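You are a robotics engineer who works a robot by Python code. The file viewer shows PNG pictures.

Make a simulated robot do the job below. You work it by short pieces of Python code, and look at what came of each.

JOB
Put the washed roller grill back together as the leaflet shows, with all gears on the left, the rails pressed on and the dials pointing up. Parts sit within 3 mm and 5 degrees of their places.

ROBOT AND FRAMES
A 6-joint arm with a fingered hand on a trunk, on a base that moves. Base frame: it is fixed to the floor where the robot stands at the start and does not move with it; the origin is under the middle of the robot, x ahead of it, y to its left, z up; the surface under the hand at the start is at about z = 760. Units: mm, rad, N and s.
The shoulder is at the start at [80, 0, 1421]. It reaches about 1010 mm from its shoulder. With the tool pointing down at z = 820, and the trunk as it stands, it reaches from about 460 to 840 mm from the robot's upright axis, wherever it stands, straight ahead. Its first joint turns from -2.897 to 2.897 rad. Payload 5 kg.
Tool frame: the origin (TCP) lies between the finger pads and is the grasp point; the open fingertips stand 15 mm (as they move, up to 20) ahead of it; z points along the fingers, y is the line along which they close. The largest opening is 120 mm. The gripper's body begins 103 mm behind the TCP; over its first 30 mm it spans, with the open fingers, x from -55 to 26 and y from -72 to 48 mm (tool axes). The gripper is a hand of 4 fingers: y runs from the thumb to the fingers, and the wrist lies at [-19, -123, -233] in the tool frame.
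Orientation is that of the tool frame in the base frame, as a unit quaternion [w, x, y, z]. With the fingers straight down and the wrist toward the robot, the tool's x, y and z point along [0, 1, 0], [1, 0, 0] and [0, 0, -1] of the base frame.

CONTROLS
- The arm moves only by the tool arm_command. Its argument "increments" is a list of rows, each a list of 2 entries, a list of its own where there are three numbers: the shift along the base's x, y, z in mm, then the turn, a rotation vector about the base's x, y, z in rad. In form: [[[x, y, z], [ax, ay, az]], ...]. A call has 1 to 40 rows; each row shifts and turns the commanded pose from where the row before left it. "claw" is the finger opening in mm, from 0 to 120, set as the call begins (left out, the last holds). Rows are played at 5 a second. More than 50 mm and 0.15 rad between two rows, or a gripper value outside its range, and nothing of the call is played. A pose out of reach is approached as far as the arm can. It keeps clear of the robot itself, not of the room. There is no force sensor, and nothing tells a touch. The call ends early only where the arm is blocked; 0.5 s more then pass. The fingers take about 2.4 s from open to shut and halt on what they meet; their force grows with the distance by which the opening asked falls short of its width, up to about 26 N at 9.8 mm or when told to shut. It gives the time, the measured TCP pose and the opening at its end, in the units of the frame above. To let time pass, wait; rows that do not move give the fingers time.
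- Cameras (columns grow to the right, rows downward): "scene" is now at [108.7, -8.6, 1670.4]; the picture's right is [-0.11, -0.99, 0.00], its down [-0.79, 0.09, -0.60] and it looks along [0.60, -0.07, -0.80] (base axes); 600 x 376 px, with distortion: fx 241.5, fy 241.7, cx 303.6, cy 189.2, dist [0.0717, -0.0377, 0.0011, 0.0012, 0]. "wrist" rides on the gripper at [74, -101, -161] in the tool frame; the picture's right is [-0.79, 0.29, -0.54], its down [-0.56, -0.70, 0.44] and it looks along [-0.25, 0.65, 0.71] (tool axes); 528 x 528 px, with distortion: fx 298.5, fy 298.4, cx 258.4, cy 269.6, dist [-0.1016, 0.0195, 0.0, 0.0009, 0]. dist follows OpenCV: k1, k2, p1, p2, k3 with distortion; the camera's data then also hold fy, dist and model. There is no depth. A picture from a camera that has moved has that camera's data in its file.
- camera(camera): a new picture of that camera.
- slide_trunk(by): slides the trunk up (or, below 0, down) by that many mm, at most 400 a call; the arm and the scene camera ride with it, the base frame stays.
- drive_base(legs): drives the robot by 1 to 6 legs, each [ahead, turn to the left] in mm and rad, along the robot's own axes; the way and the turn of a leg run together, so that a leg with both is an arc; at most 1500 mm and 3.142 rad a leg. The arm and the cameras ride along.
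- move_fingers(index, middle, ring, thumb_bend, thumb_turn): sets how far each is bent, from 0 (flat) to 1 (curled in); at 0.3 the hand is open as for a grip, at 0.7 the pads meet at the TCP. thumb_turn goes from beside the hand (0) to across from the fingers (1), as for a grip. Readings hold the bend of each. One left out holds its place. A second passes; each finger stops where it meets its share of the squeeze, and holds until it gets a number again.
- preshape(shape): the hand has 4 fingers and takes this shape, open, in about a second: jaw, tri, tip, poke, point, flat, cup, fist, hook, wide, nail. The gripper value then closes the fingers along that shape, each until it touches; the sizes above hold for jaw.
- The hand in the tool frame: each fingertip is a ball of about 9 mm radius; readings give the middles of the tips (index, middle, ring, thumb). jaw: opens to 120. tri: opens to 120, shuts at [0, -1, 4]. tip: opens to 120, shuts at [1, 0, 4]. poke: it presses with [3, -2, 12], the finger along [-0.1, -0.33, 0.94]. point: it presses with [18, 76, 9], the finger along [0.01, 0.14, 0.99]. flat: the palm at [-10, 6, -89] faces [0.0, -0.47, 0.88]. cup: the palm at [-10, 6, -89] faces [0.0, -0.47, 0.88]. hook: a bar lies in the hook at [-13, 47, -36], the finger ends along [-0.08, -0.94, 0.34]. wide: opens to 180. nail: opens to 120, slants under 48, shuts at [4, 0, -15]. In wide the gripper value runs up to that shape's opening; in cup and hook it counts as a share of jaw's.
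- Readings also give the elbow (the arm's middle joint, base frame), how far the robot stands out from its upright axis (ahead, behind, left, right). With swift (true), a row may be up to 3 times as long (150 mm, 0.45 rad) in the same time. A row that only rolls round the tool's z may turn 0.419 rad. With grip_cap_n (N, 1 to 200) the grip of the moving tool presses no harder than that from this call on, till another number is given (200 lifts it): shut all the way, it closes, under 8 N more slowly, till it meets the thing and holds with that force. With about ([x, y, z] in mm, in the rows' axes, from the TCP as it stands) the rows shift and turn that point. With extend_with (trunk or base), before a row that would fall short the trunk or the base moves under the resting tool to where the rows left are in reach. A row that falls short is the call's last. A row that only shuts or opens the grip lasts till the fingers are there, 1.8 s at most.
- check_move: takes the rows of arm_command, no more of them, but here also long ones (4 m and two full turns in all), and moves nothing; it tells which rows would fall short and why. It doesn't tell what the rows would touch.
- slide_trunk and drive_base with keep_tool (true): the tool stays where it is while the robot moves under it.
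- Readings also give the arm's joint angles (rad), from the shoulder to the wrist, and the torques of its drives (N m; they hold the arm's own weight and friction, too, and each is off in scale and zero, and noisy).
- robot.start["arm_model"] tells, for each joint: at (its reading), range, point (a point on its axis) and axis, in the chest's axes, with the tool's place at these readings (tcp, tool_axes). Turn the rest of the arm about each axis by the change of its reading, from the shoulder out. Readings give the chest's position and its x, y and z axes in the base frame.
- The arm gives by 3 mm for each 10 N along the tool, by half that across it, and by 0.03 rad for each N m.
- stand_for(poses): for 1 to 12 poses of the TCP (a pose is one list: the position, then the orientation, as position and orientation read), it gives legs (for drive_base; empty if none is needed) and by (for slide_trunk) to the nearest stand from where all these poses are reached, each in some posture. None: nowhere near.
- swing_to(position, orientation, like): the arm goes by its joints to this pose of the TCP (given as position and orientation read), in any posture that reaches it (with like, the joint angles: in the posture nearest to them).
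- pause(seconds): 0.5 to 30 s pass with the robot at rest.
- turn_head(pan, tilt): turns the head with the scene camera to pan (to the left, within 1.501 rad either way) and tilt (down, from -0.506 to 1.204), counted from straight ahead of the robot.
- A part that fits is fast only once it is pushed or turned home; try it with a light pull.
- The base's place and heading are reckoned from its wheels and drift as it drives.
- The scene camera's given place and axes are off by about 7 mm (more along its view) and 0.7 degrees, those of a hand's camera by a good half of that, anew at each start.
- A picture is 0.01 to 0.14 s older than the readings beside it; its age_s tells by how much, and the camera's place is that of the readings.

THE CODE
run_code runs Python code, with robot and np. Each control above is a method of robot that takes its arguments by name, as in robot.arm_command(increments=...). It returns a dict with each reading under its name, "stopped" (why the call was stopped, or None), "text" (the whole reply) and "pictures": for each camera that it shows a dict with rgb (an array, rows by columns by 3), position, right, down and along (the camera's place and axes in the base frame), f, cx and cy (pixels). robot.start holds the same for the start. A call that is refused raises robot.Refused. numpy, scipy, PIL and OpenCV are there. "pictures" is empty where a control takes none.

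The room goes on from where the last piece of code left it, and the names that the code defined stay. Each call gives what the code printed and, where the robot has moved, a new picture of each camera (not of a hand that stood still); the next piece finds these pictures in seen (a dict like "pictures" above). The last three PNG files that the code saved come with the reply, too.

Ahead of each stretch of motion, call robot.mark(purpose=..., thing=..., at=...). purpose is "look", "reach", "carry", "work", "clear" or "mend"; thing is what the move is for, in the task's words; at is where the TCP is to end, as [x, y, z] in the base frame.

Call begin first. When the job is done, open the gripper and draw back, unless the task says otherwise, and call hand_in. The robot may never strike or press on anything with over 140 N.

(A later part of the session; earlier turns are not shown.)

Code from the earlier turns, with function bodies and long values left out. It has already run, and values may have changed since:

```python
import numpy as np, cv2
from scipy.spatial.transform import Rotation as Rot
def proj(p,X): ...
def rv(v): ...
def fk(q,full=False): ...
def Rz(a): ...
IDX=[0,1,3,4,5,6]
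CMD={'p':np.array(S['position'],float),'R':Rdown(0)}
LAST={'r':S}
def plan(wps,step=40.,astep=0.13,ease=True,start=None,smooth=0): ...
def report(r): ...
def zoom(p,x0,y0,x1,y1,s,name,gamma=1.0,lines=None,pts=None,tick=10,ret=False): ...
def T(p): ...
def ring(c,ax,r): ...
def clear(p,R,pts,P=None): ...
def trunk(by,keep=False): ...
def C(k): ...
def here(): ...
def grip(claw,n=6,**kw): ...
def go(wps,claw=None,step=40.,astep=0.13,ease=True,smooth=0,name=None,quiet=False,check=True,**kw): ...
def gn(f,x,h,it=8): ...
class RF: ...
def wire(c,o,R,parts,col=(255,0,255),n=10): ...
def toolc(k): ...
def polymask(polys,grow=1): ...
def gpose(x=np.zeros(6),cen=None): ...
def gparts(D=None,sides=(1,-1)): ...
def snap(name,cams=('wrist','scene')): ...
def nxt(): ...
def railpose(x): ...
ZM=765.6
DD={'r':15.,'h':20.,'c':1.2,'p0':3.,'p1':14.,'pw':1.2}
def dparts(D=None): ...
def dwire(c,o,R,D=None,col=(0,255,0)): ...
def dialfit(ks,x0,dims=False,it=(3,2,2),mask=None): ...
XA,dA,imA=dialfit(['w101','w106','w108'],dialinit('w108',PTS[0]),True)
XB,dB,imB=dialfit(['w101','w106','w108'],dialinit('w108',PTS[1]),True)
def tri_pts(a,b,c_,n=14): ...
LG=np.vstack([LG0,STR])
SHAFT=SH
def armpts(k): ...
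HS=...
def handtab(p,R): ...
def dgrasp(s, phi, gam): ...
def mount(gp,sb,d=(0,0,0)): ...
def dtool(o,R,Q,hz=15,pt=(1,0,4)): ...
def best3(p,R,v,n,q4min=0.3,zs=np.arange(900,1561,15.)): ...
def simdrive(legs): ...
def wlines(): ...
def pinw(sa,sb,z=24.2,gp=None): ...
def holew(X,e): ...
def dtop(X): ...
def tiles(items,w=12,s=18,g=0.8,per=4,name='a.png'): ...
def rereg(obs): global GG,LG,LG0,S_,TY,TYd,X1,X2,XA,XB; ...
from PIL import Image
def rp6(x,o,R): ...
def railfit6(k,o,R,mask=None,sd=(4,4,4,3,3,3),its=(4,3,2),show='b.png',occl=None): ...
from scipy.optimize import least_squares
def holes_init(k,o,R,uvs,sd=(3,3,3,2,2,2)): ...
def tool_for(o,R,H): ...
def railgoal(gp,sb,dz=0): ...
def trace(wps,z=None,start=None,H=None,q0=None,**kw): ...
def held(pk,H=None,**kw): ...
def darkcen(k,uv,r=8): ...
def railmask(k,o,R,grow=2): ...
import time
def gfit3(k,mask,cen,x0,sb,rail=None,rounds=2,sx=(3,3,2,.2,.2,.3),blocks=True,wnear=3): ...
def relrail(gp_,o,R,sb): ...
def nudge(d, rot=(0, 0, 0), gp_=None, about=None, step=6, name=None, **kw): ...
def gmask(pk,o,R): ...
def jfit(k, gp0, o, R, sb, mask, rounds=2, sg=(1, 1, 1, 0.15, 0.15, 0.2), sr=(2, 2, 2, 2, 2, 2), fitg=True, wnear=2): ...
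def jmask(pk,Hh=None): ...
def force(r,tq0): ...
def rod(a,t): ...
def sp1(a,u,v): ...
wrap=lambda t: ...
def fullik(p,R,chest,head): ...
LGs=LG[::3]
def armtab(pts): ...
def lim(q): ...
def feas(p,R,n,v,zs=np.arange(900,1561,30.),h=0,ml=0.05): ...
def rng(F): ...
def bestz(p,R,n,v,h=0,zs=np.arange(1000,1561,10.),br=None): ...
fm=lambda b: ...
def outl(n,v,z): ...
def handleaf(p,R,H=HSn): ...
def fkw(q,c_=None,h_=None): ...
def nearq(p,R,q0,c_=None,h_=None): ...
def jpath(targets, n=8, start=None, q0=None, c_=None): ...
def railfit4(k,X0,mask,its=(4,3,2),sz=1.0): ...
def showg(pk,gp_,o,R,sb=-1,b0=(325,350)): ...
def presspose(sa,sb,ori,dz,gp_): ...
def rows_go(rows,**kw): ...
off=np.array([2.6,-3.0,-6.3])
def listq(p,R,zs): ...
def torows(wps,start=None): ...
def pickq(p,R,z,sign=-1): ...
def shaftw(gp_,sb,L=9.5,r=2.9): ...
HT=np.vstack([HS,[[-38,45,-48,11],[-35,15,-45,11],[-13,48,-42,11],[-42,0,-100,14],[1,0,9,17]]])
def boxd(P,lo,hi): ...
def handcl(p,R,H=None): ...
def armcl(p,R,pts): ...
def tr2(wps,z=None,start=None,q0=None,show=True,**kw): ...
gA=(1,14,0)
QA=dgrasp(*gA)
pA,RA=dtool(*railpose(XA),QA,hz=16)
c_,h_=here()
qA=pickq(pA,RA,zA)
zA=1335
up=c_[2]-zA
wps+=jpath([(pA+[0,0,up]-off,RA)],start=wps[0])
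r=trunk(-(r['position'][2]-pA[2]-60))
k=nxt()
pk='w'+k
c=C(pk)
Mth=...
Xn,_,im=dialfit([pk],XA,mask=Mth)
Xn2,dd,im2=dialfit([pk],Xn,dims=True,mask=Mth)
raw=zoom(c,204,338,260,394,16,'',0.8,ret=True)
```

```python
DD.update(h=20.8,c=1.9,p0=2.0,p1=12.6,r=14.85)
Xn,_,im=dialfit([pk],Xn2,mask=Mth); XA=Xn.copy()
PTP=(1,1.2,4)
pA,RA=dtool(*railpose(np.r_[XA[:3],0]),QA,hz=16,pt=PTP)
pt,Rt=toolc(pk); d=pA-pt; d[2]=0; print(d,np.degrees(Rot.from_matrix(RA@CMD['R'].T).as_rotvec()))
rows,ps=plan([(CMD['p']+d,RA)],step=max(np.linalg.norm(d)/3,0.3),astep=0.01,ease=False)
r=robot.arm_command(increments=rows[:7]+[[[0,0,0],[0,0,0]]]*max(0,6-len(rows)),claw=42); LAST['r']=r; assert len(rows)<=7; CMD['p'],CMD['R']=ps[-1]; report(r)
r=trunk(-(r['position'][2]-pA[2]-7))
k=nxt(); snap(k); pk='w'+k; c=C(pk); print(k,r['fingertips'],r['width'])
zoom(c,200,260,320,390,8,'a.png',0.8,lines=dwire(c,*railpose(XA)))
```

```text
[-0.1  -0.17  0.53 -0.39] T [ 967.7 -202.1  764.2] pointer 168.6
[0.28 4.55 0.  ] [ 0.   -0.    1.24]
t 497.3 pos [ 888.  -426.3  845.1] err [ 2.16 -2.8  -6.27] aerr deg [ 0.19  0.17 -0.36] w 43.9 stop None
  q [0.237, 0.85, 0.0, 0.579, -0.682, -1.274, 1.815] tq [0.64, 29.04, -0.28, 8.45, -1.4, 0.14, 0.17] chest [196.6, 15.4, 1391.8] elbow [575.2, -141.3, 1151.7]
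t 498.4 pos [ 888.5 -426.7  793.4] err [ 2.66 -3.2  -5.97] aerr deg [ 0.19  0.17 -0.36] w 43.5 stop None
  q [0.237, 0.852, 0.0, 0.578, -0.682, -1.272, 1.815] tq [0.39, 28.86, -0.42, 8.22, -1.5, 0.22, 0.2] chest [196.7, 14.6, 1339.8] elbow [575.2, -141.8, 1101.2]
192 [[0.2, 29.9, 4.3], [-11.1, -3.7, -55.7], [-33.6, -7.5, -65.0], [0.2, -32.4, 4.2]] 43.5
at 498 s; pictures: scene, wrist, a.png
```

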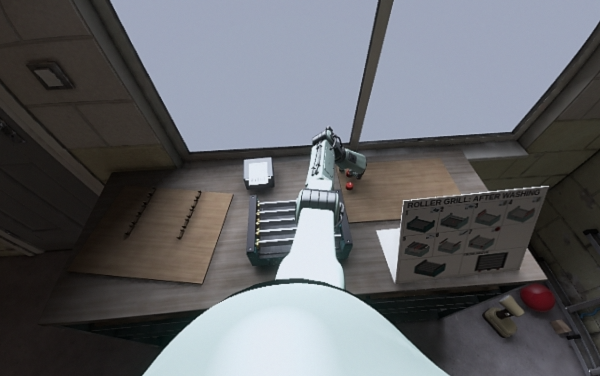

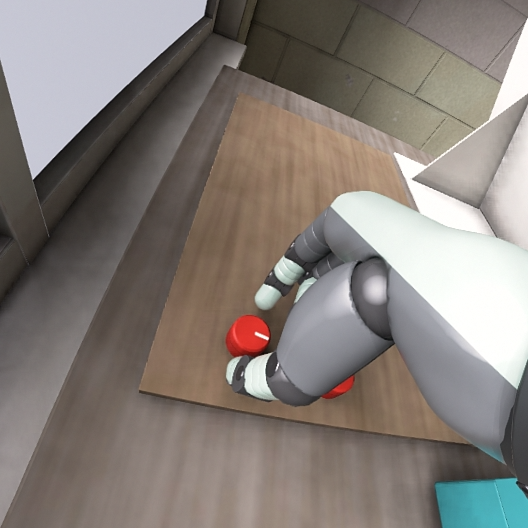

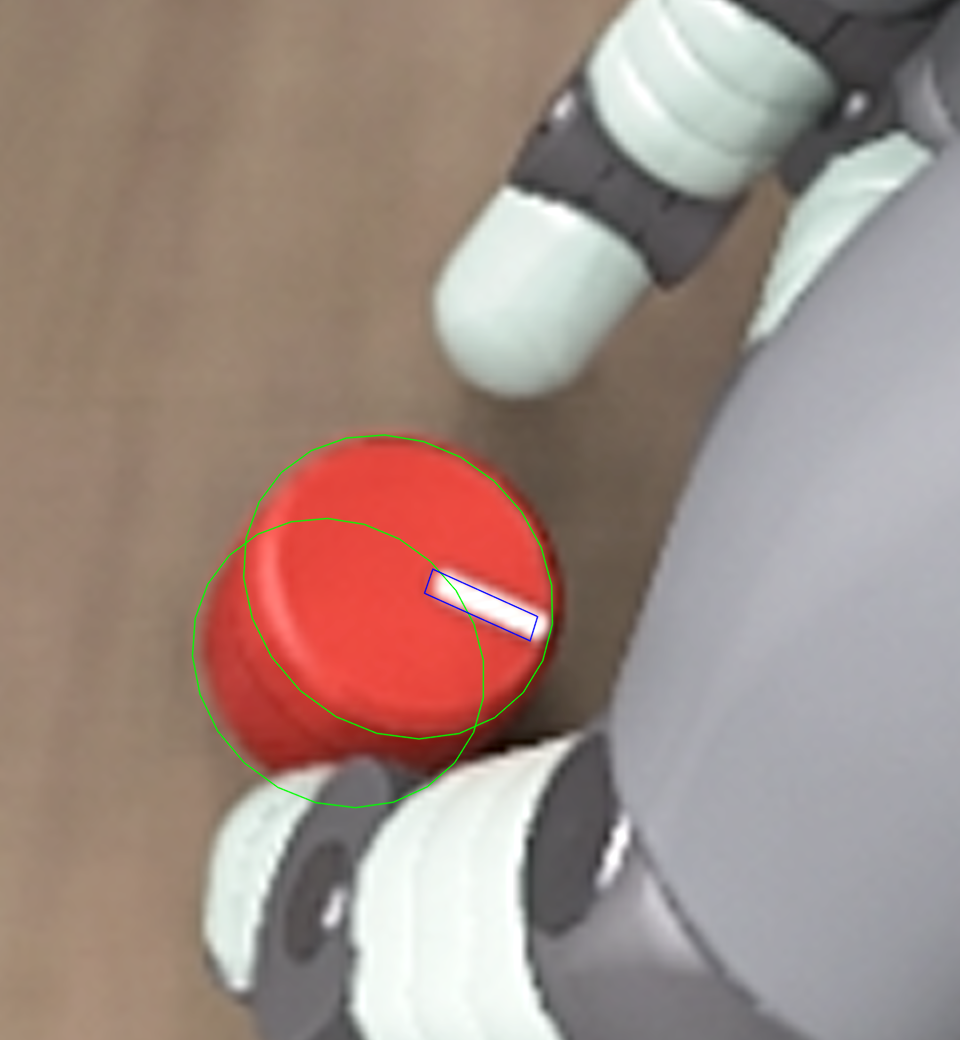

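```python
Mt2=polymask([[(224,366),(228,359),(234,355.5),(246,354),(256,355),(273,351),(276,348),(281,328),(290,310),(400,300),(400,450),(224,450)],[(253,296),(262,283),(290,250),(310,270),(275,305),(268,311),(258,308)]],1)
Xn,_,im=dialfit([pk],np.r_[XA[:3],0],mask=Mt2); o,R=railpose(Xn); pt,Rt=toolc(pk)
tips=np.array(r['fingertips'])[[0,3]]@Rt.T+pt; print('tips in dial',(tips-o)@R,'above mat',tips[:,2]-ZM); print('dial axis in tool',Rt.T@(o+[0,0,tips[:,2].mean()-o[2]]-pt))
print(np.degrees(Rot.from_matrix(R.T@Rt@QA.T).as_rotvec()))
Image.fromarray(im).save('a.png')
```

```text
[-0.78  0.11  0.27 -1.06] T [ 966.9 -202.1  764.5] pointer 168.8
tips in dial [[  1.58  28.33  24.94]
 [  0.96 -33.97  25.15]] above mat [23.87 24.09]
dial axis in tool [1.47 1.56 4.55]
[-0.11 -0.25 -0.6 ]
at 498 s; pictures: a.png
```

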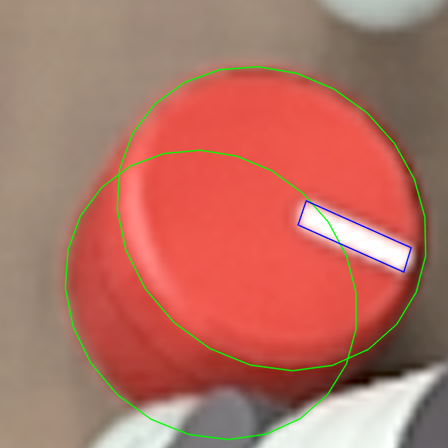

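```python
tq0=np.array(r['joint torques'])
r=trunk(-8.8)
k=nxt(); snap(k); pk='w'+k; c=C(pk); print(k,r['fingertips'],force(r,tq0))
Mt2=polymask([[(224,366),(228,359),(234,355.5),(246,354),(256,355),(273,351),(276,348),(281,328),(290,310),(400,300),(400,450),(224,450)],[(253,296),(262,283),(290,250),(310,270),(275,305),(268,311),(258,308)]],1)
Xn,_,im=dialfit([pk],np.r_[Xn[:3],0],mask=Mt2); o,R=railpose(Xn); pt,Rt=toolc(pk)
tips=np.array(r['fingertips'])[[0,3]]@Rt.T+pt; print('tips in dial',(tips-o)@R,'above mat',tips[:,2]-ZM); print('dial axis in tool',Rt.T@(o+[0,0,tips[:,2].mean()-o[2]]-pt))
zoom(c,200,260,320,390,8,'a.png',0.8,lines=dwire(c,o,R))
```

```text
t 499.3 pos [ 888.  -428.3  784.3] err [ 2.16 -4.8  -5.17] aerr deg [ 0.27  0.04 -0.34] w 43.5 stop None
  q [0.237, 0.846, 0.0, 0.595, -0.679, -1.281, 1.806] tq [0.97, 28.26, 0.1, 8.08, -1.35, 0.11, 0.19] chest [196.0, 15.5, 1329.9] elbow [573.9, -141.9, 1088.9]
193 [[0.2, 29.9, 4.3], [-11.1, -3.7, -55.7], [-33.6, -7.5, -65.0], [0.2, -32.4, 4.2]] [0.2 0.4 1.1]
[-0.16 -0.87  0.51 -1.4 ] T [ 967.  -203.   764.2] pointer 169.3
tips in dial [[  1.35  27.88  17.12]
 [  0.23 -34.41  17.4 ]] above mat [15.72 16.  ]
dial axis in tool [1.02 2.   4.44]
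at 499 s; pictures: scene, wrist, a.png
```

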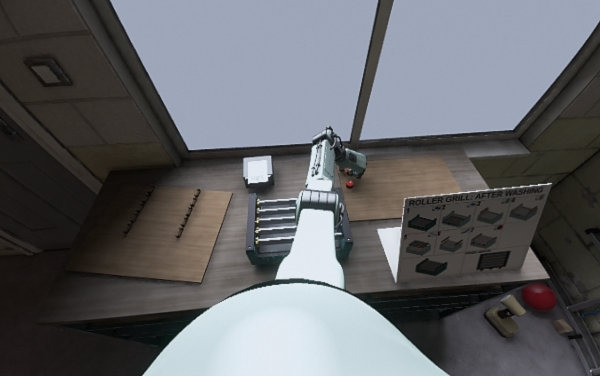

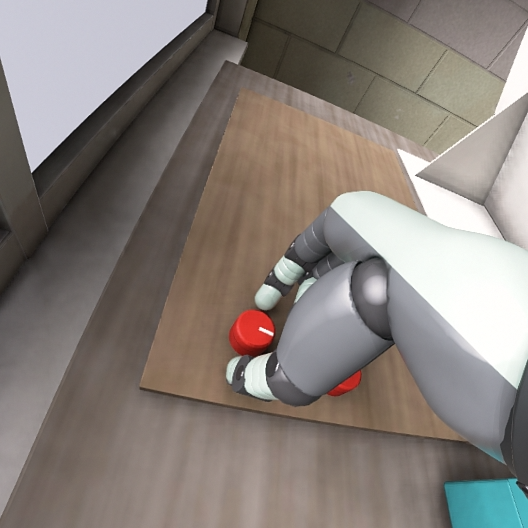

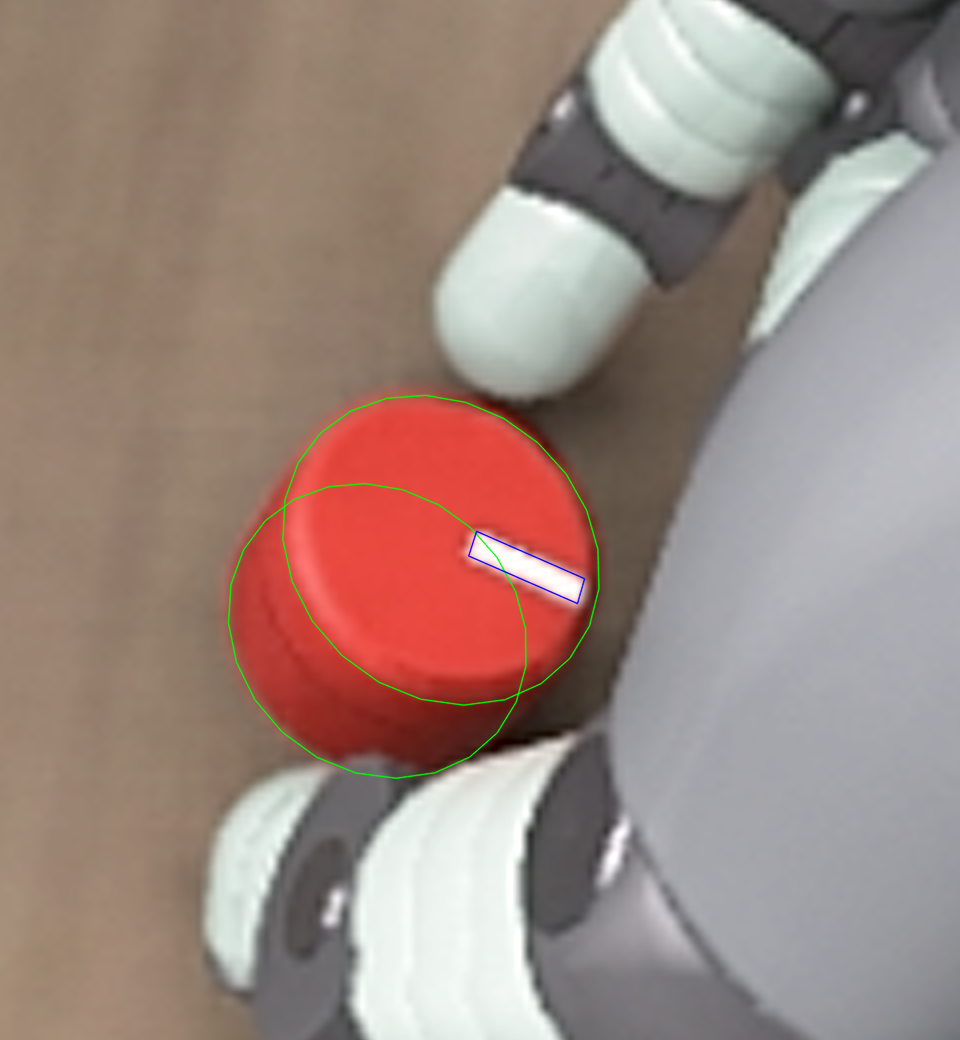

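```python
r=grip(0,1,grip_cap_n=10)
k=nxt(); snap(k); pka='w'+k
robot.mark(purpose='carry',thing='dial 1',at=dtool(*mount(gpose(),-1),QA)[0].round(0).tolist())
r=trunk(25); k=nxt(); snap(k); pk='w'+k; c=C(pk); print(r['fingertips'],r['width'])
a=zoom(C(pka),210,280,310,390,8,'',0.8,ret=True); b=zoom(c,210,280,310,390,8,'',0.8,ret=True); Image.fromarray(np.hstack([a,b])).save('a.png')
```

```text
t 501.0 pos [ 887.6 -428.4  784. ] err [ 1.76 -4.9  -5.47] aerr deg [ 0.19  0.17 -0.36] w 25.2 stop None
  q [0.237, 0.846, 0.0, 0.593, -0.679, -1.281, 1.806] tq [1.35, 28.2, -0.22, 7.87, -1.35, 0.2, 0.17] chest [196.0, 15.4, 1329.9] elbow [573.9, -141.9, 1088.9]
  tips [[1.8, 20.5, 5.1], [-10.9, -3.1, -62.6], [-33.2, -8.3, -71.6], [-1.0, -22.9, 3.3]] bend [0.61, 0.97, 0.99, 0.61, 1.0]
t 502.0 pos [ 888.9 -427.5  808. ] err [ 3.06 -4.   -6.07] aerr deg [ 0.19  0.17 -0.36] w 24.3 stop None
  q [0.237, 0.848, 0.0, 0.592, -0.681, -1.281, 1.808] tq [0.68, 29.25, -0.53, 8.62, -1.37, 0.02, 0.14] chest [196.1, 14.8, 1354.5] elbow [574.8, -144.4, 1113.8]
[[1.8, 20.5, 5.1], [-11.5, -2.5, -65.8], [-33.2, -7.1, -74.9], [-1.0, -22.9, 3.3]] 24.3
at 502 s; pictures: scene, wrist, a.png
```

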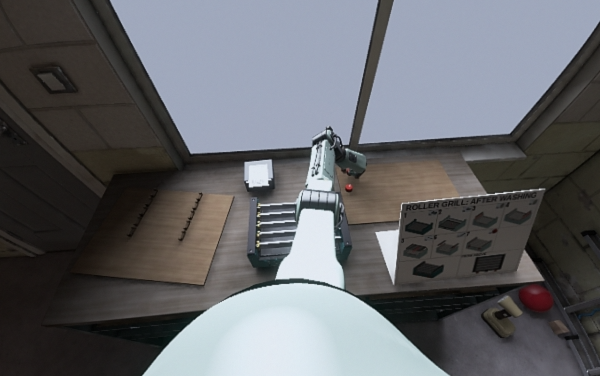

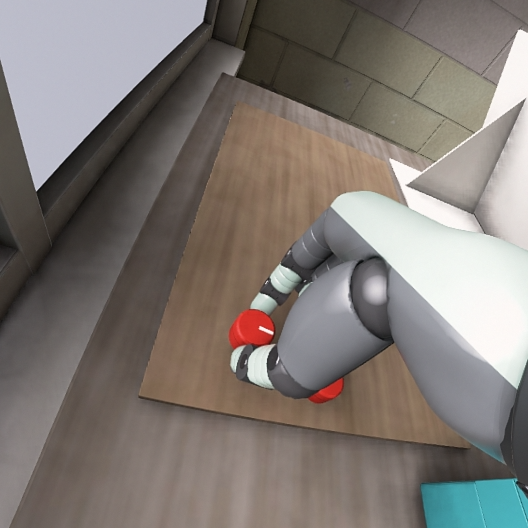

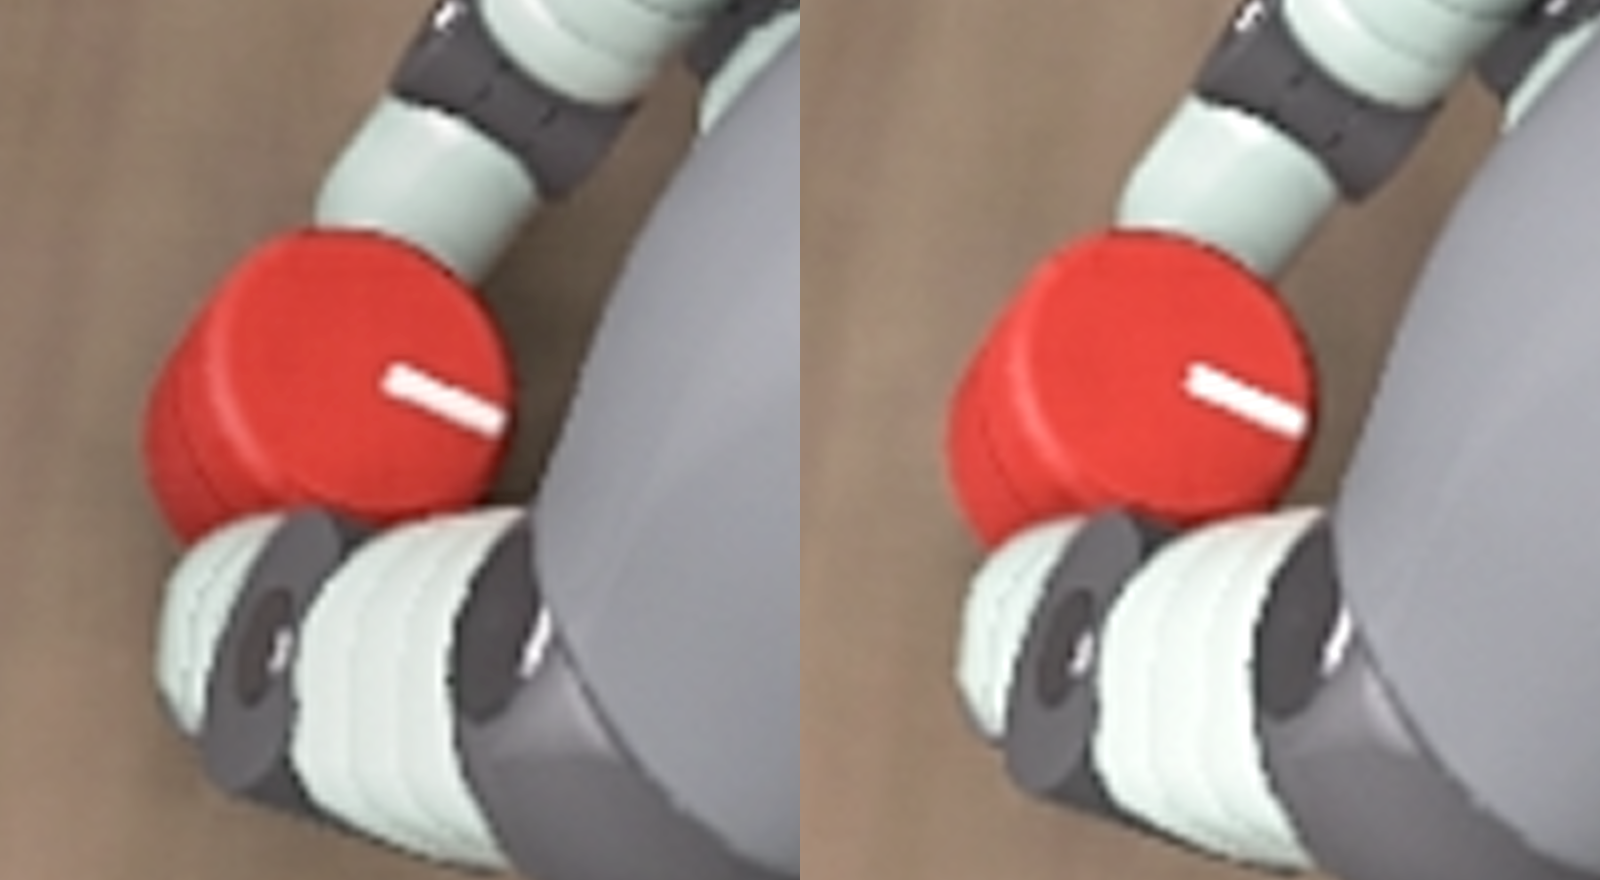

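```python
MD=polymask([[(227,360),(229,353),(235,346),(243,343),(250,342.5),(256,344.5),(265,343),(275,342),(277,332),(283,318),(290,305),(400,300),(400,450),(227,450)]],1)
def dialfit6(k,o,R,mask,sd=(2,2,2,3,3,4),its=(3,2,2),show='b.png',cen=16):
    c=C(k); u=proj(c,np.vstack([ring(o,R[:,2],15),ring(o+R[:,2]*21,R[:,2],15)])); F=RF(c,[*(u.min(0)-7),*(u.max(0)+8)],mask,ss=4,sig=2)
    def ps(x): R2=R@rv(np.radians(x[3:])); return o+R[:,2]*cen+R@x[:3]-R2[:,2]*cen,R2
    g=lambda x:[(*ps(x),dparts(),0)]; sd=np.array(sd,float); h=np.array([.3,.3,.3,1,1,1.5]); x=np.zeros(6); f=lambda x:np.r_[F.res(g(x),sc=0.04)*0.3,x/sd]
    for r_ in its: F.band(g(x),r=r_); x,cs=gn(f,x,h,3)
    o2,R2=ps(x); pt,Rt=toolc(k); print('dx',x.round(2),'cost',round(cs/F.sel.sum(),3),'back in tool',(Rt.T@(o2-pt)).round(2),'grip pt',(Rt.T@(o2+R2[:,2]*16-pt)).round(2))
    if show: zoom(c,215,295,290,370,12,show,0.7,lines=dwire(c,o2,R2))
    return o2,R2
Xg,_,im=dialfit([pka],np.r_[Xn[:3],-1.0],mask=MD); oa,Ra=railpose(Xg); pt,Rt=toolc(pka); DH0=(Rt.T@(oa-pt),Rt.T@Ra); print(DH0[0],np.degrees(Rot.from_matrix(DH0[1].T@QA.T).as_rotvec()))
def dheld(k,H,mask=None,**kw):
    pt,Rt=toolc(k); o,R=dialfit6(k,pt+Rt@H[0],Rt@H[1],MD if mask is None else mask,**kw); H2=(Rt.T@(o-pt),Rt.T@R); print('  turn vs ref',np.degrees(Rot.from_matrix(H[1].T@H2[1]).as_rotvec()).round(2)); return H2
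DHa=dheld(pka,DH0,show=None); DHb=dheld(pk,DH0)
```

```text
[ 0.07 -0.63  0.1   0.11] T [ 967.2 -203.6  764.7] pointer 169.4
[-2.36  2.28 20.6 ] [-0.16 -0.09 -1.17]
dx [-0.05 -0.07  0.05  0.53  1.64  1.83] cost 0.16 back in tool [-1.85  2.34 20.67] grip pt [1.54 2.17 5.03]
  turn vs ref [0.53 1.64 1.83]
dx [ 0.25  0.21 -0.34  0.45  0.84  0.62] cost 0.176 back in tool [-2.45  2.61 20.92] grip pt [1.16 2.45 5.34]
  turn vs ref [0.45 0.84 0.62]
at 502 s; pictures: b.png
```

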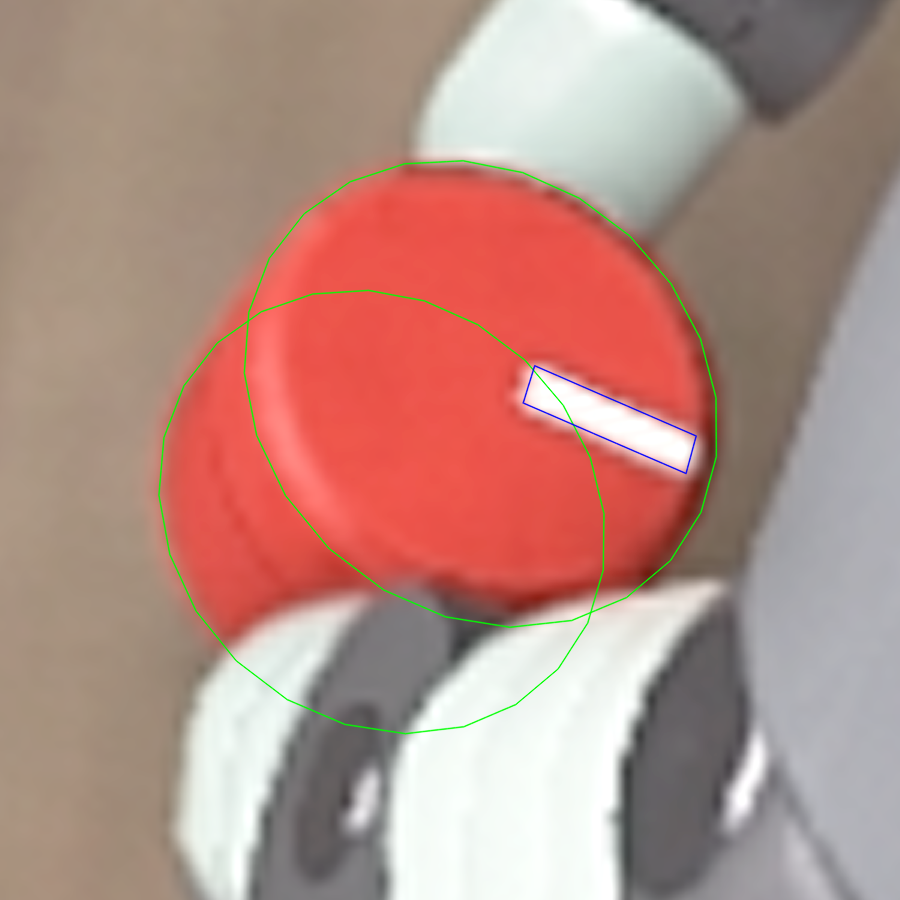

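```python
DH=(DHb[0],DH0[1]@rv(np.radians([0,0.3,0.8])))
gp=gpose(); c_,h_=here(); zI=1510; up=zI-c_[2]; c2=c_+[0,0,up]; st=(CMD['p']+[0,0,up],CMD['R'])
pI,RI=tool_for(*mount(gp,-1,(-38,0,0)),DH); print(T(pI))
qs=nearq(*st,np.array(r['joint angles']),c2,h_); qI=pickq(pI,RI,zI); print(qs[IDX].round(2),qI[IDX].round(2))
wps=jpath([qI],n=16,start=st,c_=c2)
q=tr2(wps,z=zI,start=st,step=60,astep=0.2)
```

```text
[536.88 -66.14 791.41]
[ 0.23  0.82  0.67 -0.67 -1.31  1.78] [ 1.42 -0.05  0.96  1.13 -1.82  2.55]
[ 939. -206.  948.] [ 0.27  0.79  0.68 -0.62 -1.33  1.8 ] lim 0.41 dq 0.09 hand [143. 164. 204.] arm [198. 310. 217.]
[ 897. -222.  909.] [ 0.33  0.74  0.7  -0.52 -1.36  1.85] lim 0.43 dq 0.10 hand [111. 125. 157.] arm [161. 280. 174.]
[ 851. -232.  872.] [ 0.41  0.69  0.71 -0.41 -1.39  1.89] lim 0.44 dq 0.11 hand [ 91.  87. 119.] arm [130. 250. 135.]
[ 804. -236.  837.] [ 0.48  0.63  0.73 -0.29 -1.42  1.94] lim 0.46 dq 0.11 hand [81. 51. 93.] arm [111. 220.  96.]
[ 759. -233.  806.] [ 0.56  0.58  0.75 -0.18 -1.46  1.99] lim 0.48 dq 0.12 hand [77. 19. 56.] arm [100. 192.  59.]
[ 718. -225.  781.] [ 0.63  0.52  0.77 -0.06 -1.49  2.04] lim 0.50 dq 0.12 hand [72. -2. 29.] arm [ 93. 166.  17.]
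[ 680. -212.  761.] [ 0.71  0.46  0.79  0.05 -1.52  2.09] lim 0.49 dq 0.12 hand [ 65. -17.  12.] arm [ 88. 143. -31.]
[ 648. -195.  747.] [ 0.79  0.41  0.81  0.17 -1.55  2.14] lim 0.46 dq 0.12 hand [ 46. -17. -16.] arm [ 84. 122. -45.]
[ 620. -176.  737.] [ 0.86  0.35  0.82  0.29 -1.59  2.19] lim 0.42 dq 0.12 hand [ 29. -17. -33.] arm [ 78. 104. -47.]
[ 597. -156.  732.] [ 0.94  0.3   0.84  0.4  -1.62  2.24] lim 0.39 dq 0.12 hand [ 26. -17. -10.] arm [ 73.  88. -28.]
[ 579. -136.  732.] [ 1.02  0.24  0.86  0.52 -1.65  2.29] lim 0.36 dq 0.12 hand [ 18. -17.  -7.] arm [ 77.  75. -15.]
[ 565. -117.  736.] [ 1.1   0.18  0.88  0.64 -1.69  2.34] lim 0.32 dq 0.12 hand [ 12. -17.  18.] arm [86. 63. 10.]
[ 555. -100.  744.] [ 1.18  0.13  0.9   0.76 -1.72  2.39] lim 0.29 dq 0.12 hand [ 13. -17.  42.] arm [99. 58. 34.]
[547. -86. 756.] [ 1.26  0.07  0.92  0.88 -1.75  2.44] lim 0.26 dq 0.12 hand [ 21. -17.  69.] arm [115.  63.  61.]
[542. -74. 772.] [ 1.34  0.01  0.94  1.   -1.79  2.49] lim 0.22 dq 0.12 hand [ 29.  -7. 104.] arm [132.  75.  96.]
[538. -68. 786.] [ 1.4  -0.03  0.95  1.1  -1.81  2.53] lim 0.20 dq 0.09 hand [ 32.   8. 129.] arm [146.  85. 121.]
[537. -66. 792.] [ 1.42 -0.05  0.96  1.13 -1.82  2.55] lim 0.19 dq 0.04 hand [ 33.  13. 134.] arm [151.  89. 130.]
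at 502 s; pictures: none, as the robot has not moved
```

```python
from scipy.spatial import cKDTree
from scipy.interpolate import CubicSpline
KD=cKDTree(LG)
ARMS=[(a,b,f_,r_) for a,b,r_ in((1,3,60),(3,4,52),(4,5,46),(5,6,52)) for f_ in np.linspace(0,1,5)]
AM=np.zeros((len(ARMS),7)); 
for i,(a,b,f_,r_) in enumerate(ARMS): AM[i,a]+=1-f_; AM[i,b]+=f_
AR=np.array([x[3] for x in ARMS],float)
def sbox(P,lo,hi): d=np.maximum(lo-P,P-hi); return np.linalg.norm(np.maximum(d,0),axis=1)+np.minimum(d.max(1),0)
def spheres(q,c2,h2,H):
    p,R,pts=fk(q,True); Rc=Rz(h2); p=Rc@p+c2; R=Rc@R; return np.vstack([p+H[:,:3]@R.T,AM@(pts@Rc.T+c2)]),p,R
def dists(P,r_):
    g_=gpose(); L=(P-g_[0])@g_[1]; PT=T(P)
    return np.array([np.minimum(sbox(L,np.array([-105,-166,-305]),np.array([105,166,27])),sbox(L,np.array([-130,-22,-45]),np.array([-100,22,-25])))-r_,sbox(PT,np.array([477,-760,0]),np.array([1100,860,760]))-r_,KD.query(P)[0]-r_,sbox(PT,np.array([860,120,700]),np.array([1060,300,880]))-r_])
def optpath(q0,q1,c2,init=None,N=5,M=28,marg=(45,45,55,40),H=None,nfev=25):
    H=HT if H is None else H; h2=here()[1]; r_=np.r_[H[:,3],AR]; s=np.linspace(0,1,N+2); ss=np.linspace(0,1,M+1); marg=np.array(marg,float)
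    def Qs(x): return CubicSpline(s,np.vstack([q0[IDX],x.reshape(N,6),q1[IDX]]),bc_type='natural')(ss)
    def full(v): q=np.zeros(7); q[IDX]=v; return q
    d0=dists(spheres(q0,c2,h2,H)[0],r_).min(1); d1=dists(spheres(q1,c2,h2,H)[0],r_).min(1)
    need=np.minimum(marg,np.minimum(d0[None]+ss[:,None]*250,d1[None]+(1-ss[:,None])*250)-1)
    def f(x):
        Qm=Qs(x); S=[spheres(full(v),c2,h2,H) for v in Qm]; P=np.array([a[0] for a in S]); D=dists(P.reshape(-1,3),np.tile(r_,M+1)).reshape(4,M+1,-1)
        pen=np.sqrt((np.maximum(need.T[:,:,None]-D,0)**2).sum(2)); tc=np.array([a[1] for a in S])
        lm=np.c_[Qm[:,1]+0.2,Qm[:,2]-0.4,2.4-Qm[:,2],2.7-abs(Qm[:,3]),1.92-abs(Qm[:,4]),2.9-abs(Qm[:,5])]
        return np.r_[pen.ravel()*0.3,np.minimum(lm,0).ravel()*100,(np.diff(Qm,axis=0)*[8,8,6,4,4,2]).ravel(),np.diff(tc,axis=0).ravel()*0.03,(np.diff(Qm,2,axis=0)*30).ravel(),np.diff(tc,2,axis=0).ravel()*0.12]
    if init is None: x0=np.array([q0[IDX]+(q1-q0)[IDX]*f_ for f_ in s[1:-1]])
    else: K=np.array([q0[IDX]]+[np.array(v) for v in init]+[q1[IDX]]); x0=np.array([np.interp(s[1:-1],np.linspace(0,1,len(K)),K[:,j]) for j in range(6)]).T
    so=least_squares(f,x0.ravel(),max_nfev=nfev,diff_step=1e-3); Qm=Qs(so.x); print('cost',so.cost.round(2))
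    return [full(v) for v in Qm[1:]]
zI=1545; up=zI-c_[2]; c2=c_+[0,0,up]; st=(CMD['p']+[0,0,up],CMD['R'])
qs=nearq(*st,np.array(r['joint angles']),c2,h_); qI=pickq(pI,RI,zI)
t0=time.time(); QP=optpath(qs,qI,c2,init=[[0.3,0.3,1.4,-0.1,-1.6,1.9],[0.9,-0.1,1.5,0.7,-1.85,2.4]]); print(time.time()-t0)
wps=[fkw(q,c2,h_) for q in QP]
q=tr2(wps,z=zI,start=st,step=45,astep=0.14)
```

```text
cost 20.63
6.269782304763794
[ 943. -191.  999.] [ 0.23  0.75  0.78 -0.65 -1.39  1.82] lim 0.51 dq 0.18 hand [169. 216. 219.] arm [243. 358. 231.]
[ 904. -178.  990.] [ 0.23  0.64  0.98 -0.61 -1.52  1.88] lim 0.49 dq 0.20 hand [131. 207. 178.] arm [228. 352. 197.]
[ 862. -165.  983.] [ 0.23  0.53  1.16 -0.56 -1.64  1.95] lim 0.37 dq 0.19 hand [ 95. 200. 141.] arm [219. 349. 164.]
[ 819. -152.  977.] [ 0.24  0.43  1.33 -0.51 -1.73  2.01] lim 0.28 dq 0.17 hand [ 69. 194. 112.] arm [215. 347. 135.]
[ 776. -141.  972.] [ 0.26  0.33  1.49 -0.45 -1.81  2.06] lim 0.20 dq 0.16 hand [ 60. 187.  89.] arm [214. 345. 109.]
[ 732. -137.  967.] [ 0.31  0.23  1.63 -0.37 -1.87  2.11] lim 0.14 dq 0.14 hand [ 54. 181.  60.] arm [213. 343.  86.]
[ 688. -144.  961.] [ 0.4   0.15  1.74 -0.28 -1.91  2.15] lim 0.10 dq 0.11 hand [ 50. 174.  50.] arm [210. 336.  64.]
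[ 651. -157.  953.] [ 0.51  0.09  1.8  -0.18 -1.92  2.16] lim 0.09 dq 0.12 hand [ 47. 165.  51.] arm [204. 333.  50.]
[ 620. -169.  942.] [ 0.64  0.05  1.82 -0.07 -1.92  2.16] lim 0.09 dq 0.12 hand [ 46. 153.  52.] arm [196. 325.  48.]
[ 595. -178.  929.] [ 0.76  0.03  1.8   0.03 -1.92  2.17] lim 0.09 dq 0.12 hand [ 45. 139.  55.] arm [187. 310.  51.]
[ 574. -182.  915.] [ 0.86  0.02  1.77  0.13 -1.91  2.17] lim 0.10 dq 0.11 hand [ 45. 124.  52.] arm [181. 293.  56.]
[ 557. -182.  900.] [ 0.96  0.01  1.71  0.23 -1.91  2.17] lim 0.10 dq 0.10 hand [ 49. 109.  51.] arm [176. 274.  64.]
[ 542. -179.  886.] [ 1.05  0.01  1.65  0.31 -1.92  2.18] lim 0.09 dq 0.09 hand [53. 96. 55.] arm [173. 254.  71.]
[ 530. -172.  873.] [ 1.12  0.01  1.58  0.4  -1.92  2.2 ] lim 0.09 dq 0.08 hand [57. 83. 58.] arm [171. 233.  77.]
[ 521. -163.  862.] [ 1.19  0.01  1.5   0.48 -1.92  2.21] lim 0.09 dq 0.08 hand [59. 72. 65.] arm [169. 213.  83.]
[ 516. -153.  851.] [ 1.24  0.01  1.41  0.56 -1.92  2.23] lim 0.09 dq 0.09 hand [59. 63. 71.] arm [166. 194.  87.]
[ 514. -141.  840.] [ 1.29  0.01  1.32  0.63 -1.91  2.25] lim 0.10 dq 0.09 hand [57. 54. 77.] arm [164. 175.  92.]
[ 515. -129.  831.] [ 1.33  0.02  1.22  0.71 -1.89  2.27] lim 0.12 dq 0.10 hand [54. 47. 86.] arm [160. 157.  96.]
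[ 518. -116.  822.] [ 1.36  0.03  1.11  0.79 -1.87  2.29] lim 0.14 dq 0.11 hand [50. 40. 91.] arm [156. 139. 100.]
[ 523. -103.  814.] [ 1.38  0.04  1.    0.87 -1.84  2.32] lim 0.17 dq 0.11 hand [46. 35. 99.] arm [153. 123. 101.]
[528. -90. 806.] [ 1.4   0.04  0.89  0.94 -1.81  2.34] lim 0.20 dq 0.11 hand [ 42.  28. 109.] arm [151. 109. 101.]
[533. -78. 799.] [ 1.41  0.05  0.78  1.02 -1.78  2.36] lim 0.23 dq 0.11 hand [ 37.  21. 120.] arm [150.  98. 112.]
[536. -70. 794.] [ 1.42  0.06  0.7   1.08 -1.76  2.38] lim 0.25 dq 0.08 hand [ 34.  15. 130.] arm [151.  92. 125.]
[537. -66. 792.] [ 1.42  0.06  0.66  1.1  -1.75  2.39] lim 0.26 dq 0.04 hand [ 33.  13. 134.] arm [151.  89. 130.]
at 502 s; pictures: none, as the robot has not moved
```

```python
CMD['p']=CMD['p']+[2.4,-3.6,-6.0]
r=trunk(zI-LAST['r']['chest position'][2]); c2,h_=here()
pI,RI=tool_for(*mount(gp,-1,(-38,0,4)),DH)
qs=nearq(CMD['p'],CMD['R'],np.array(r['joint angles']),c2,h_); qI=pickq(pI,RI,c2[2])
QP=optpath(qs,qI,c2,init=[q[IDX] for q in QP[3:-1:4]]); wps=[fkw(q,c2,h_) for q in QP]; wps[-1]=(pI,RI)
rows,ps=plan(wps,step=42,astep=0.13); print(len(rows)); res=robot.check_move(increments=rows); print(res['text'][:300])
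q=tr2(wps,step=42,astep=0.13)
```

```text
t 505.1 pos [ 887.2 -427.7  999.8] err [-1.04 -0.6   1.83] aerr deg [ 0.16  0.06 -0.36] w 23.8 stop None
  q [0.237, 0.846, 0.0, 0.592, -0.681, -1.278, 1.81] tq [0.96, 28.73, -0.29, 9.24, -1.32, 0.04, 0.15] chest [197.2, 15.8, 1544.4] elbow [574.7, -142.3, 1306.6]
cost 20.63
26
every row is in reach
fingertips at the last pose, as now bent (base frame): [[514.0, -175.0, 796.0], [443.0, -183.0, 823.0], [439.0, -186.0, 847.0], [502.0, -217.0, 796.0]]
[ 950. -194.  993.] [ 0.24  0.79  0.7  -0.66 -1.34  1.83] lim 0.43 dq 0.10 hand [172. 209. 224.] arm [239. 351. 234.]
[ 918. -184.  984.] [ 0.24  0.69  0.87 -0.61 -1.46  1.89] lim 0.55 dq 0.18 hand [140. 201. 190.] arm [226. 346. 206.]
[ 882. -171.  977.] [ 0.24  0.59  1.05 -0.56 -1.57  1.95] lim 0.44 dq 0.18 hand [105. 194. 155.] arm [215. 342. 177.]
[ 844. -158.  971.] [ 0.24  0.49  1.22 -0.51 -1.67  2.01] lim 0.34 dq 0.17 hand [ 74. 188. 126.] arm [209. 340. 149.]
[ 805. -146.  967.] [ 0.26  0.4   1.37 -0.45 -1.76  2.07] lim 0.25 dq 0.16 hand [ 56. 182. 105.] arm [208. 339. 123.]
[ 765. -137.  963.] [ 0.29  0.3   1.52 -0.38 -1.83  2.12] lim 0.18 dq 0.14 hand [ 50. 177.  78.] arm [208. 339. 100.]
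[ 725. -138.  960.] [ 0.35  0.22  1.64 -0.3  -1.88  2.17] lim 0.13 dq 0.12 hand [ 47. 173.  55.] arm [208. 339.  78.]
[ 687. -146.  955.] [ 0.43  0.15  1.73 -0.22 -1.91  2.2 ] lim 0.10 dq 0.09 hand [ 45. 168.  50.] arm [205. 335.  58.]
[ 653. -159.  949.] [ 0.54  0.1   1.78 -0.13 -1.92  2.21] lim 0.09 dq 0.11 hand [ 45. 160.  51.] arm [201. 331.  46.]
[ 624. -170.  939.] [ 0.65  0.06  1.8  -0.04 -1.92  2.22] lim 0.09 dq 0.11 hand [ 45. 150.  51.] arm [194. 321.  45.]
[ 598. -179.  927.] [ 0.76  0.04  1.79  0.05 -1.92  2.21] lim 0.09 dq 0.11 hand [ 45. 137.  51.] arm [186. 308.  48.]
[ 577. -183.  914.] [ 0.87  0.02  1.76  0.14 -1.91  2.21] lim 0.10 dq 0.10 hand [ 44. 123.  50.] arm [180. 292.  54.]
[ 560. -183.  901.] [ 0.96  0.01  1.71  0.23 -1.91  2.21] lim 0.10 dq 0.09 hand [ 48. 110.  50.] arm [175. 275.  62.]
[ 545. -180.  888.] [ 1.04  0.    1.66  0.31 -1.91  2.22] lim 0.10 dq 0.08 hand [53. 97. 53.] arm [173. 257.  69.]
[ 533. -174.  877.] [ 1.11  0.    1.6   0.39 -1.92  2.22] lim 0.09 dq 0.08 hand [57. 86. 57.] arm [171. 238.  76.]
[ 523. -166.  866.] [ 1.18  0.    1.53  0.46 -1.92  2.24] lim 0.09 dq 0.07 hand [59. 76. 63.] arm [170. 220.  82.]
[ 517. -157.  856.] [ 1.23  0.    1.46  0.53 -1.92  2.25] lim 0.09 dq 0.07 hand [60. 68. 69.] arm [168. 203.  88.]
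[ 514. -147.  848.] [ 1.28  0.    1.38  0.61 -1.92  2.27] lim 0.09 dq 0.08 hand [59. 61. 74.] arm [166. 187.  92.]
[ 514. -136.  839.] [ 1.32  0.01  1.3   0.68 -1.91  2.29] lim 0.10 dq 0.08 hand [57. 54. 82.] arm [164. 171.  96.]
[ 516. -124.  831.] [ 1.35  0.01  1.21  0.75 -1.89  2.3 ] lim 0.12 dq 0.09 hand [53. 48. 90.] arm [160. 154. 100.]
[ 519. -112.  824.] [ 1.37  0.02  1.11  0.82 -1.87  2.32] lim 0.14 dq 0.10 hand [49. 43. 95.] arm [156. 139. 104.]
[ 524. -100.  816.] [ 1.39  0.02  1.01  0.89 -1.85  2.35] lim 0.16 dq 0.10 hand [ 46.  38. 102.] arm [153. 124. 104.]
[529. -88. 809.] [ 1.4   0.03  0.92  0.96 -1.82  2.37] lim 0.19 dq 0.10 hand [ 41.  31. 112.] arm [151. 111. 105.]
[533. -77. 802.] [ 1.42  0.04  0.82  1.03 -1.79  2.39] lim 0.22 dq 0.10 hand [ 37.  24. 122.] arm [150. 100. 114.]
[536. -69. 797.] [ 1.42  0.04  0.74  1.08 -1.77  2.4 ] lim 0.24 dq 0.08 hand [ 34.  19. 131.] arm [151.  94. 126.]
[537. -66. 795.] [ 1.43  0.05  0.71  1.1  -1.76  2.41] lim 0.25 dq 0.03 hand [ 33.  17. 134.] arm [151.  92. 131.]
at 505 s; pictures: scene, wrist
```

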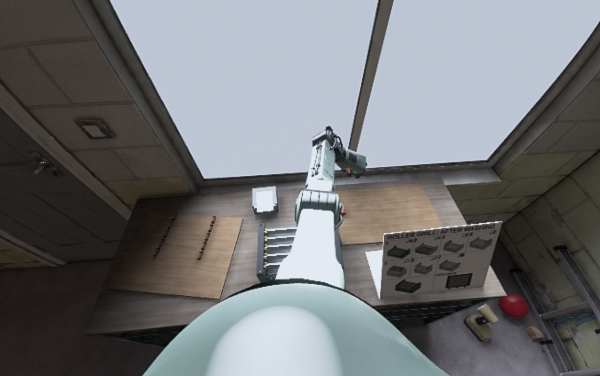

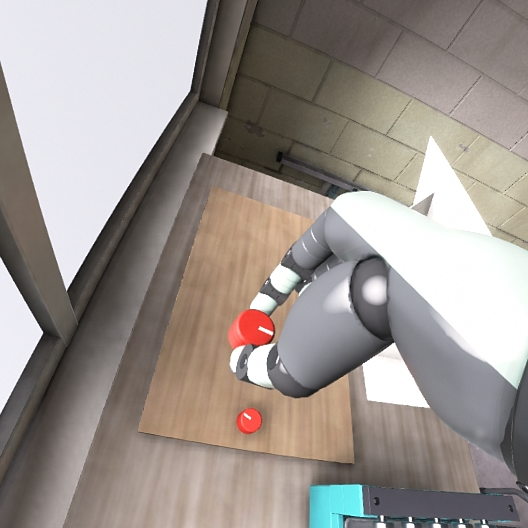

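```python
k=nxt(); r=go(wps,step=42,astep=0.13,name=k); pk='w'+k; c=C(pk); print(k,r['fingertips'],r['width'])
pt,Rt=toolc(pk); gp=gpose()
zoom(c,130,200,400,450,4,'a.png',0.6,lines=shaftw(gp,-1)+dwire(c,pt+Rt@DH[0],Rt@DH[1])+wire(c,*gp,gparts()))
```

```text
t 510.8 pos [ 502.4 -194.6  797.7] err [-2.48 -0.39  2.29] aerr deg [0.32 0.17 0.16] w 22.1 stop None
  q [1.429, 0.045, 0.0, 0.712, 1.094, -1.765, 2.416] tq [0.53, 7.66, -0.1, 3.83, 1.13, -1.83, 0.24] chest [196.8, 15.6, 1544.4] elbow [271.8, -56.2, 1139.6]
196 [[1.8, 20.5, 5.1], [-10.8, -3.5, -68.8], [-32.7, -4.8, -76.7], [1.5, -23.4, 4.0]] 22.1
at 511 s; pictures: scene, wrist, a.png
```

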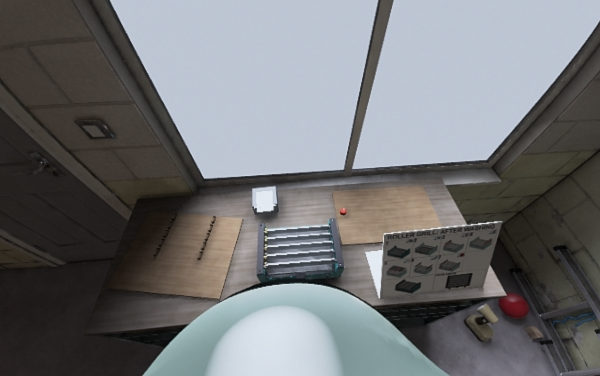

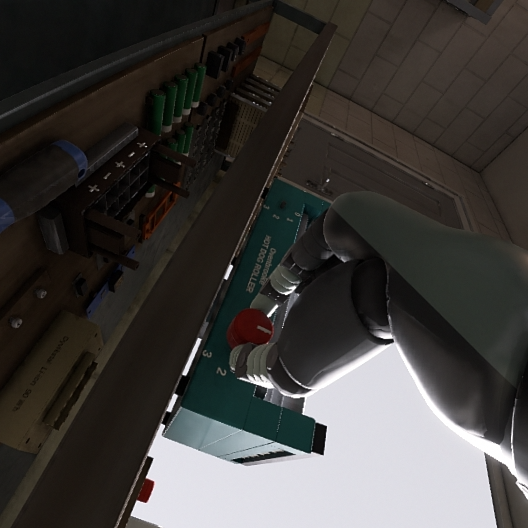

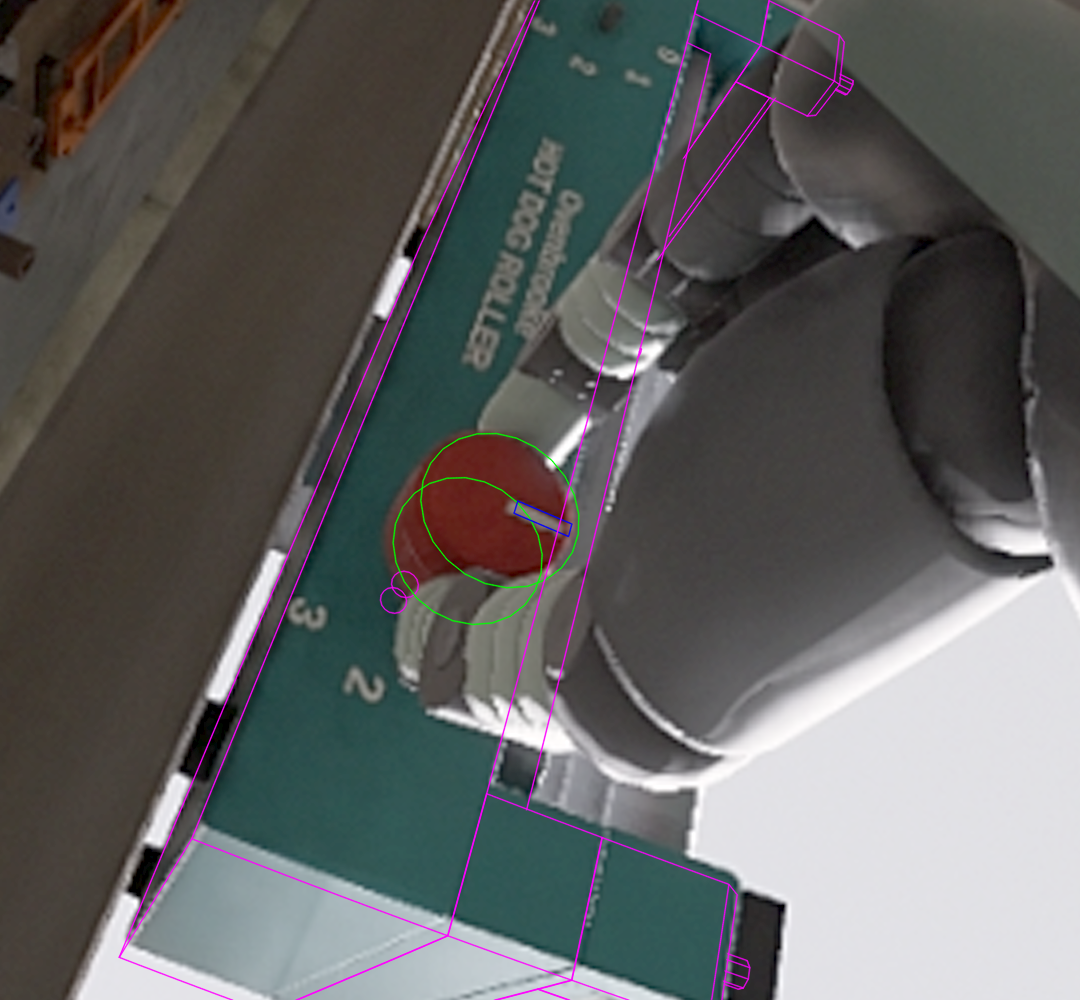

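```python
print(T(c['position']))
AF=-104.76
def ortho(k,gp_,b0=175,b1=-175,z0=-25,z1=-100,s=4):
    c=C(k); bb,zz=np.meshgrid(np.arange(b0,b1,-1/s),np.arange(z0,z1,-1/s)); P=gp_[0]+np.c_[np.full(bb.size,AF),bb.ravel(),zz.ravel()]@gp_[1].T; u=proj(c,P).astype(np.float32)
    return cv2.remap(c['rgb'],u[:,0].reshape(bb.shape),u[:,1].reshape(bb.shape),cv2.INTER_CUBIC)
ims=[]
for k_ in('w141','w142','w143',pk):
    im=ortho(k_,gp); im=(255*(im/255.)**0.55).astype(np.uint8).copy()
    for sb in(1,-1): cv2.circle(im,(int((175-SHAFT[sb][1])*4),int((-25-SHAFT[sb][2])*4)),12,(255,0,255),1)
    for z in(-42.2,-94.04): cv2.line(im,(0,int((-25-z)*4)),(1400,int((-25-z)*4)),(255,255,0),1)
    for b in(165.14,137.08,-137.08,-165.14): cv2.line(im,(int((175-b)*4),0),(int((175-b)*4),300),(255,255,0),1)
    ims.append(im)
Image.fromarray(np.vstack(ims)).save('a.png')
```

```text
[ 355.13 -172.07  759.75]
at 511 s; pictures: a.png
```

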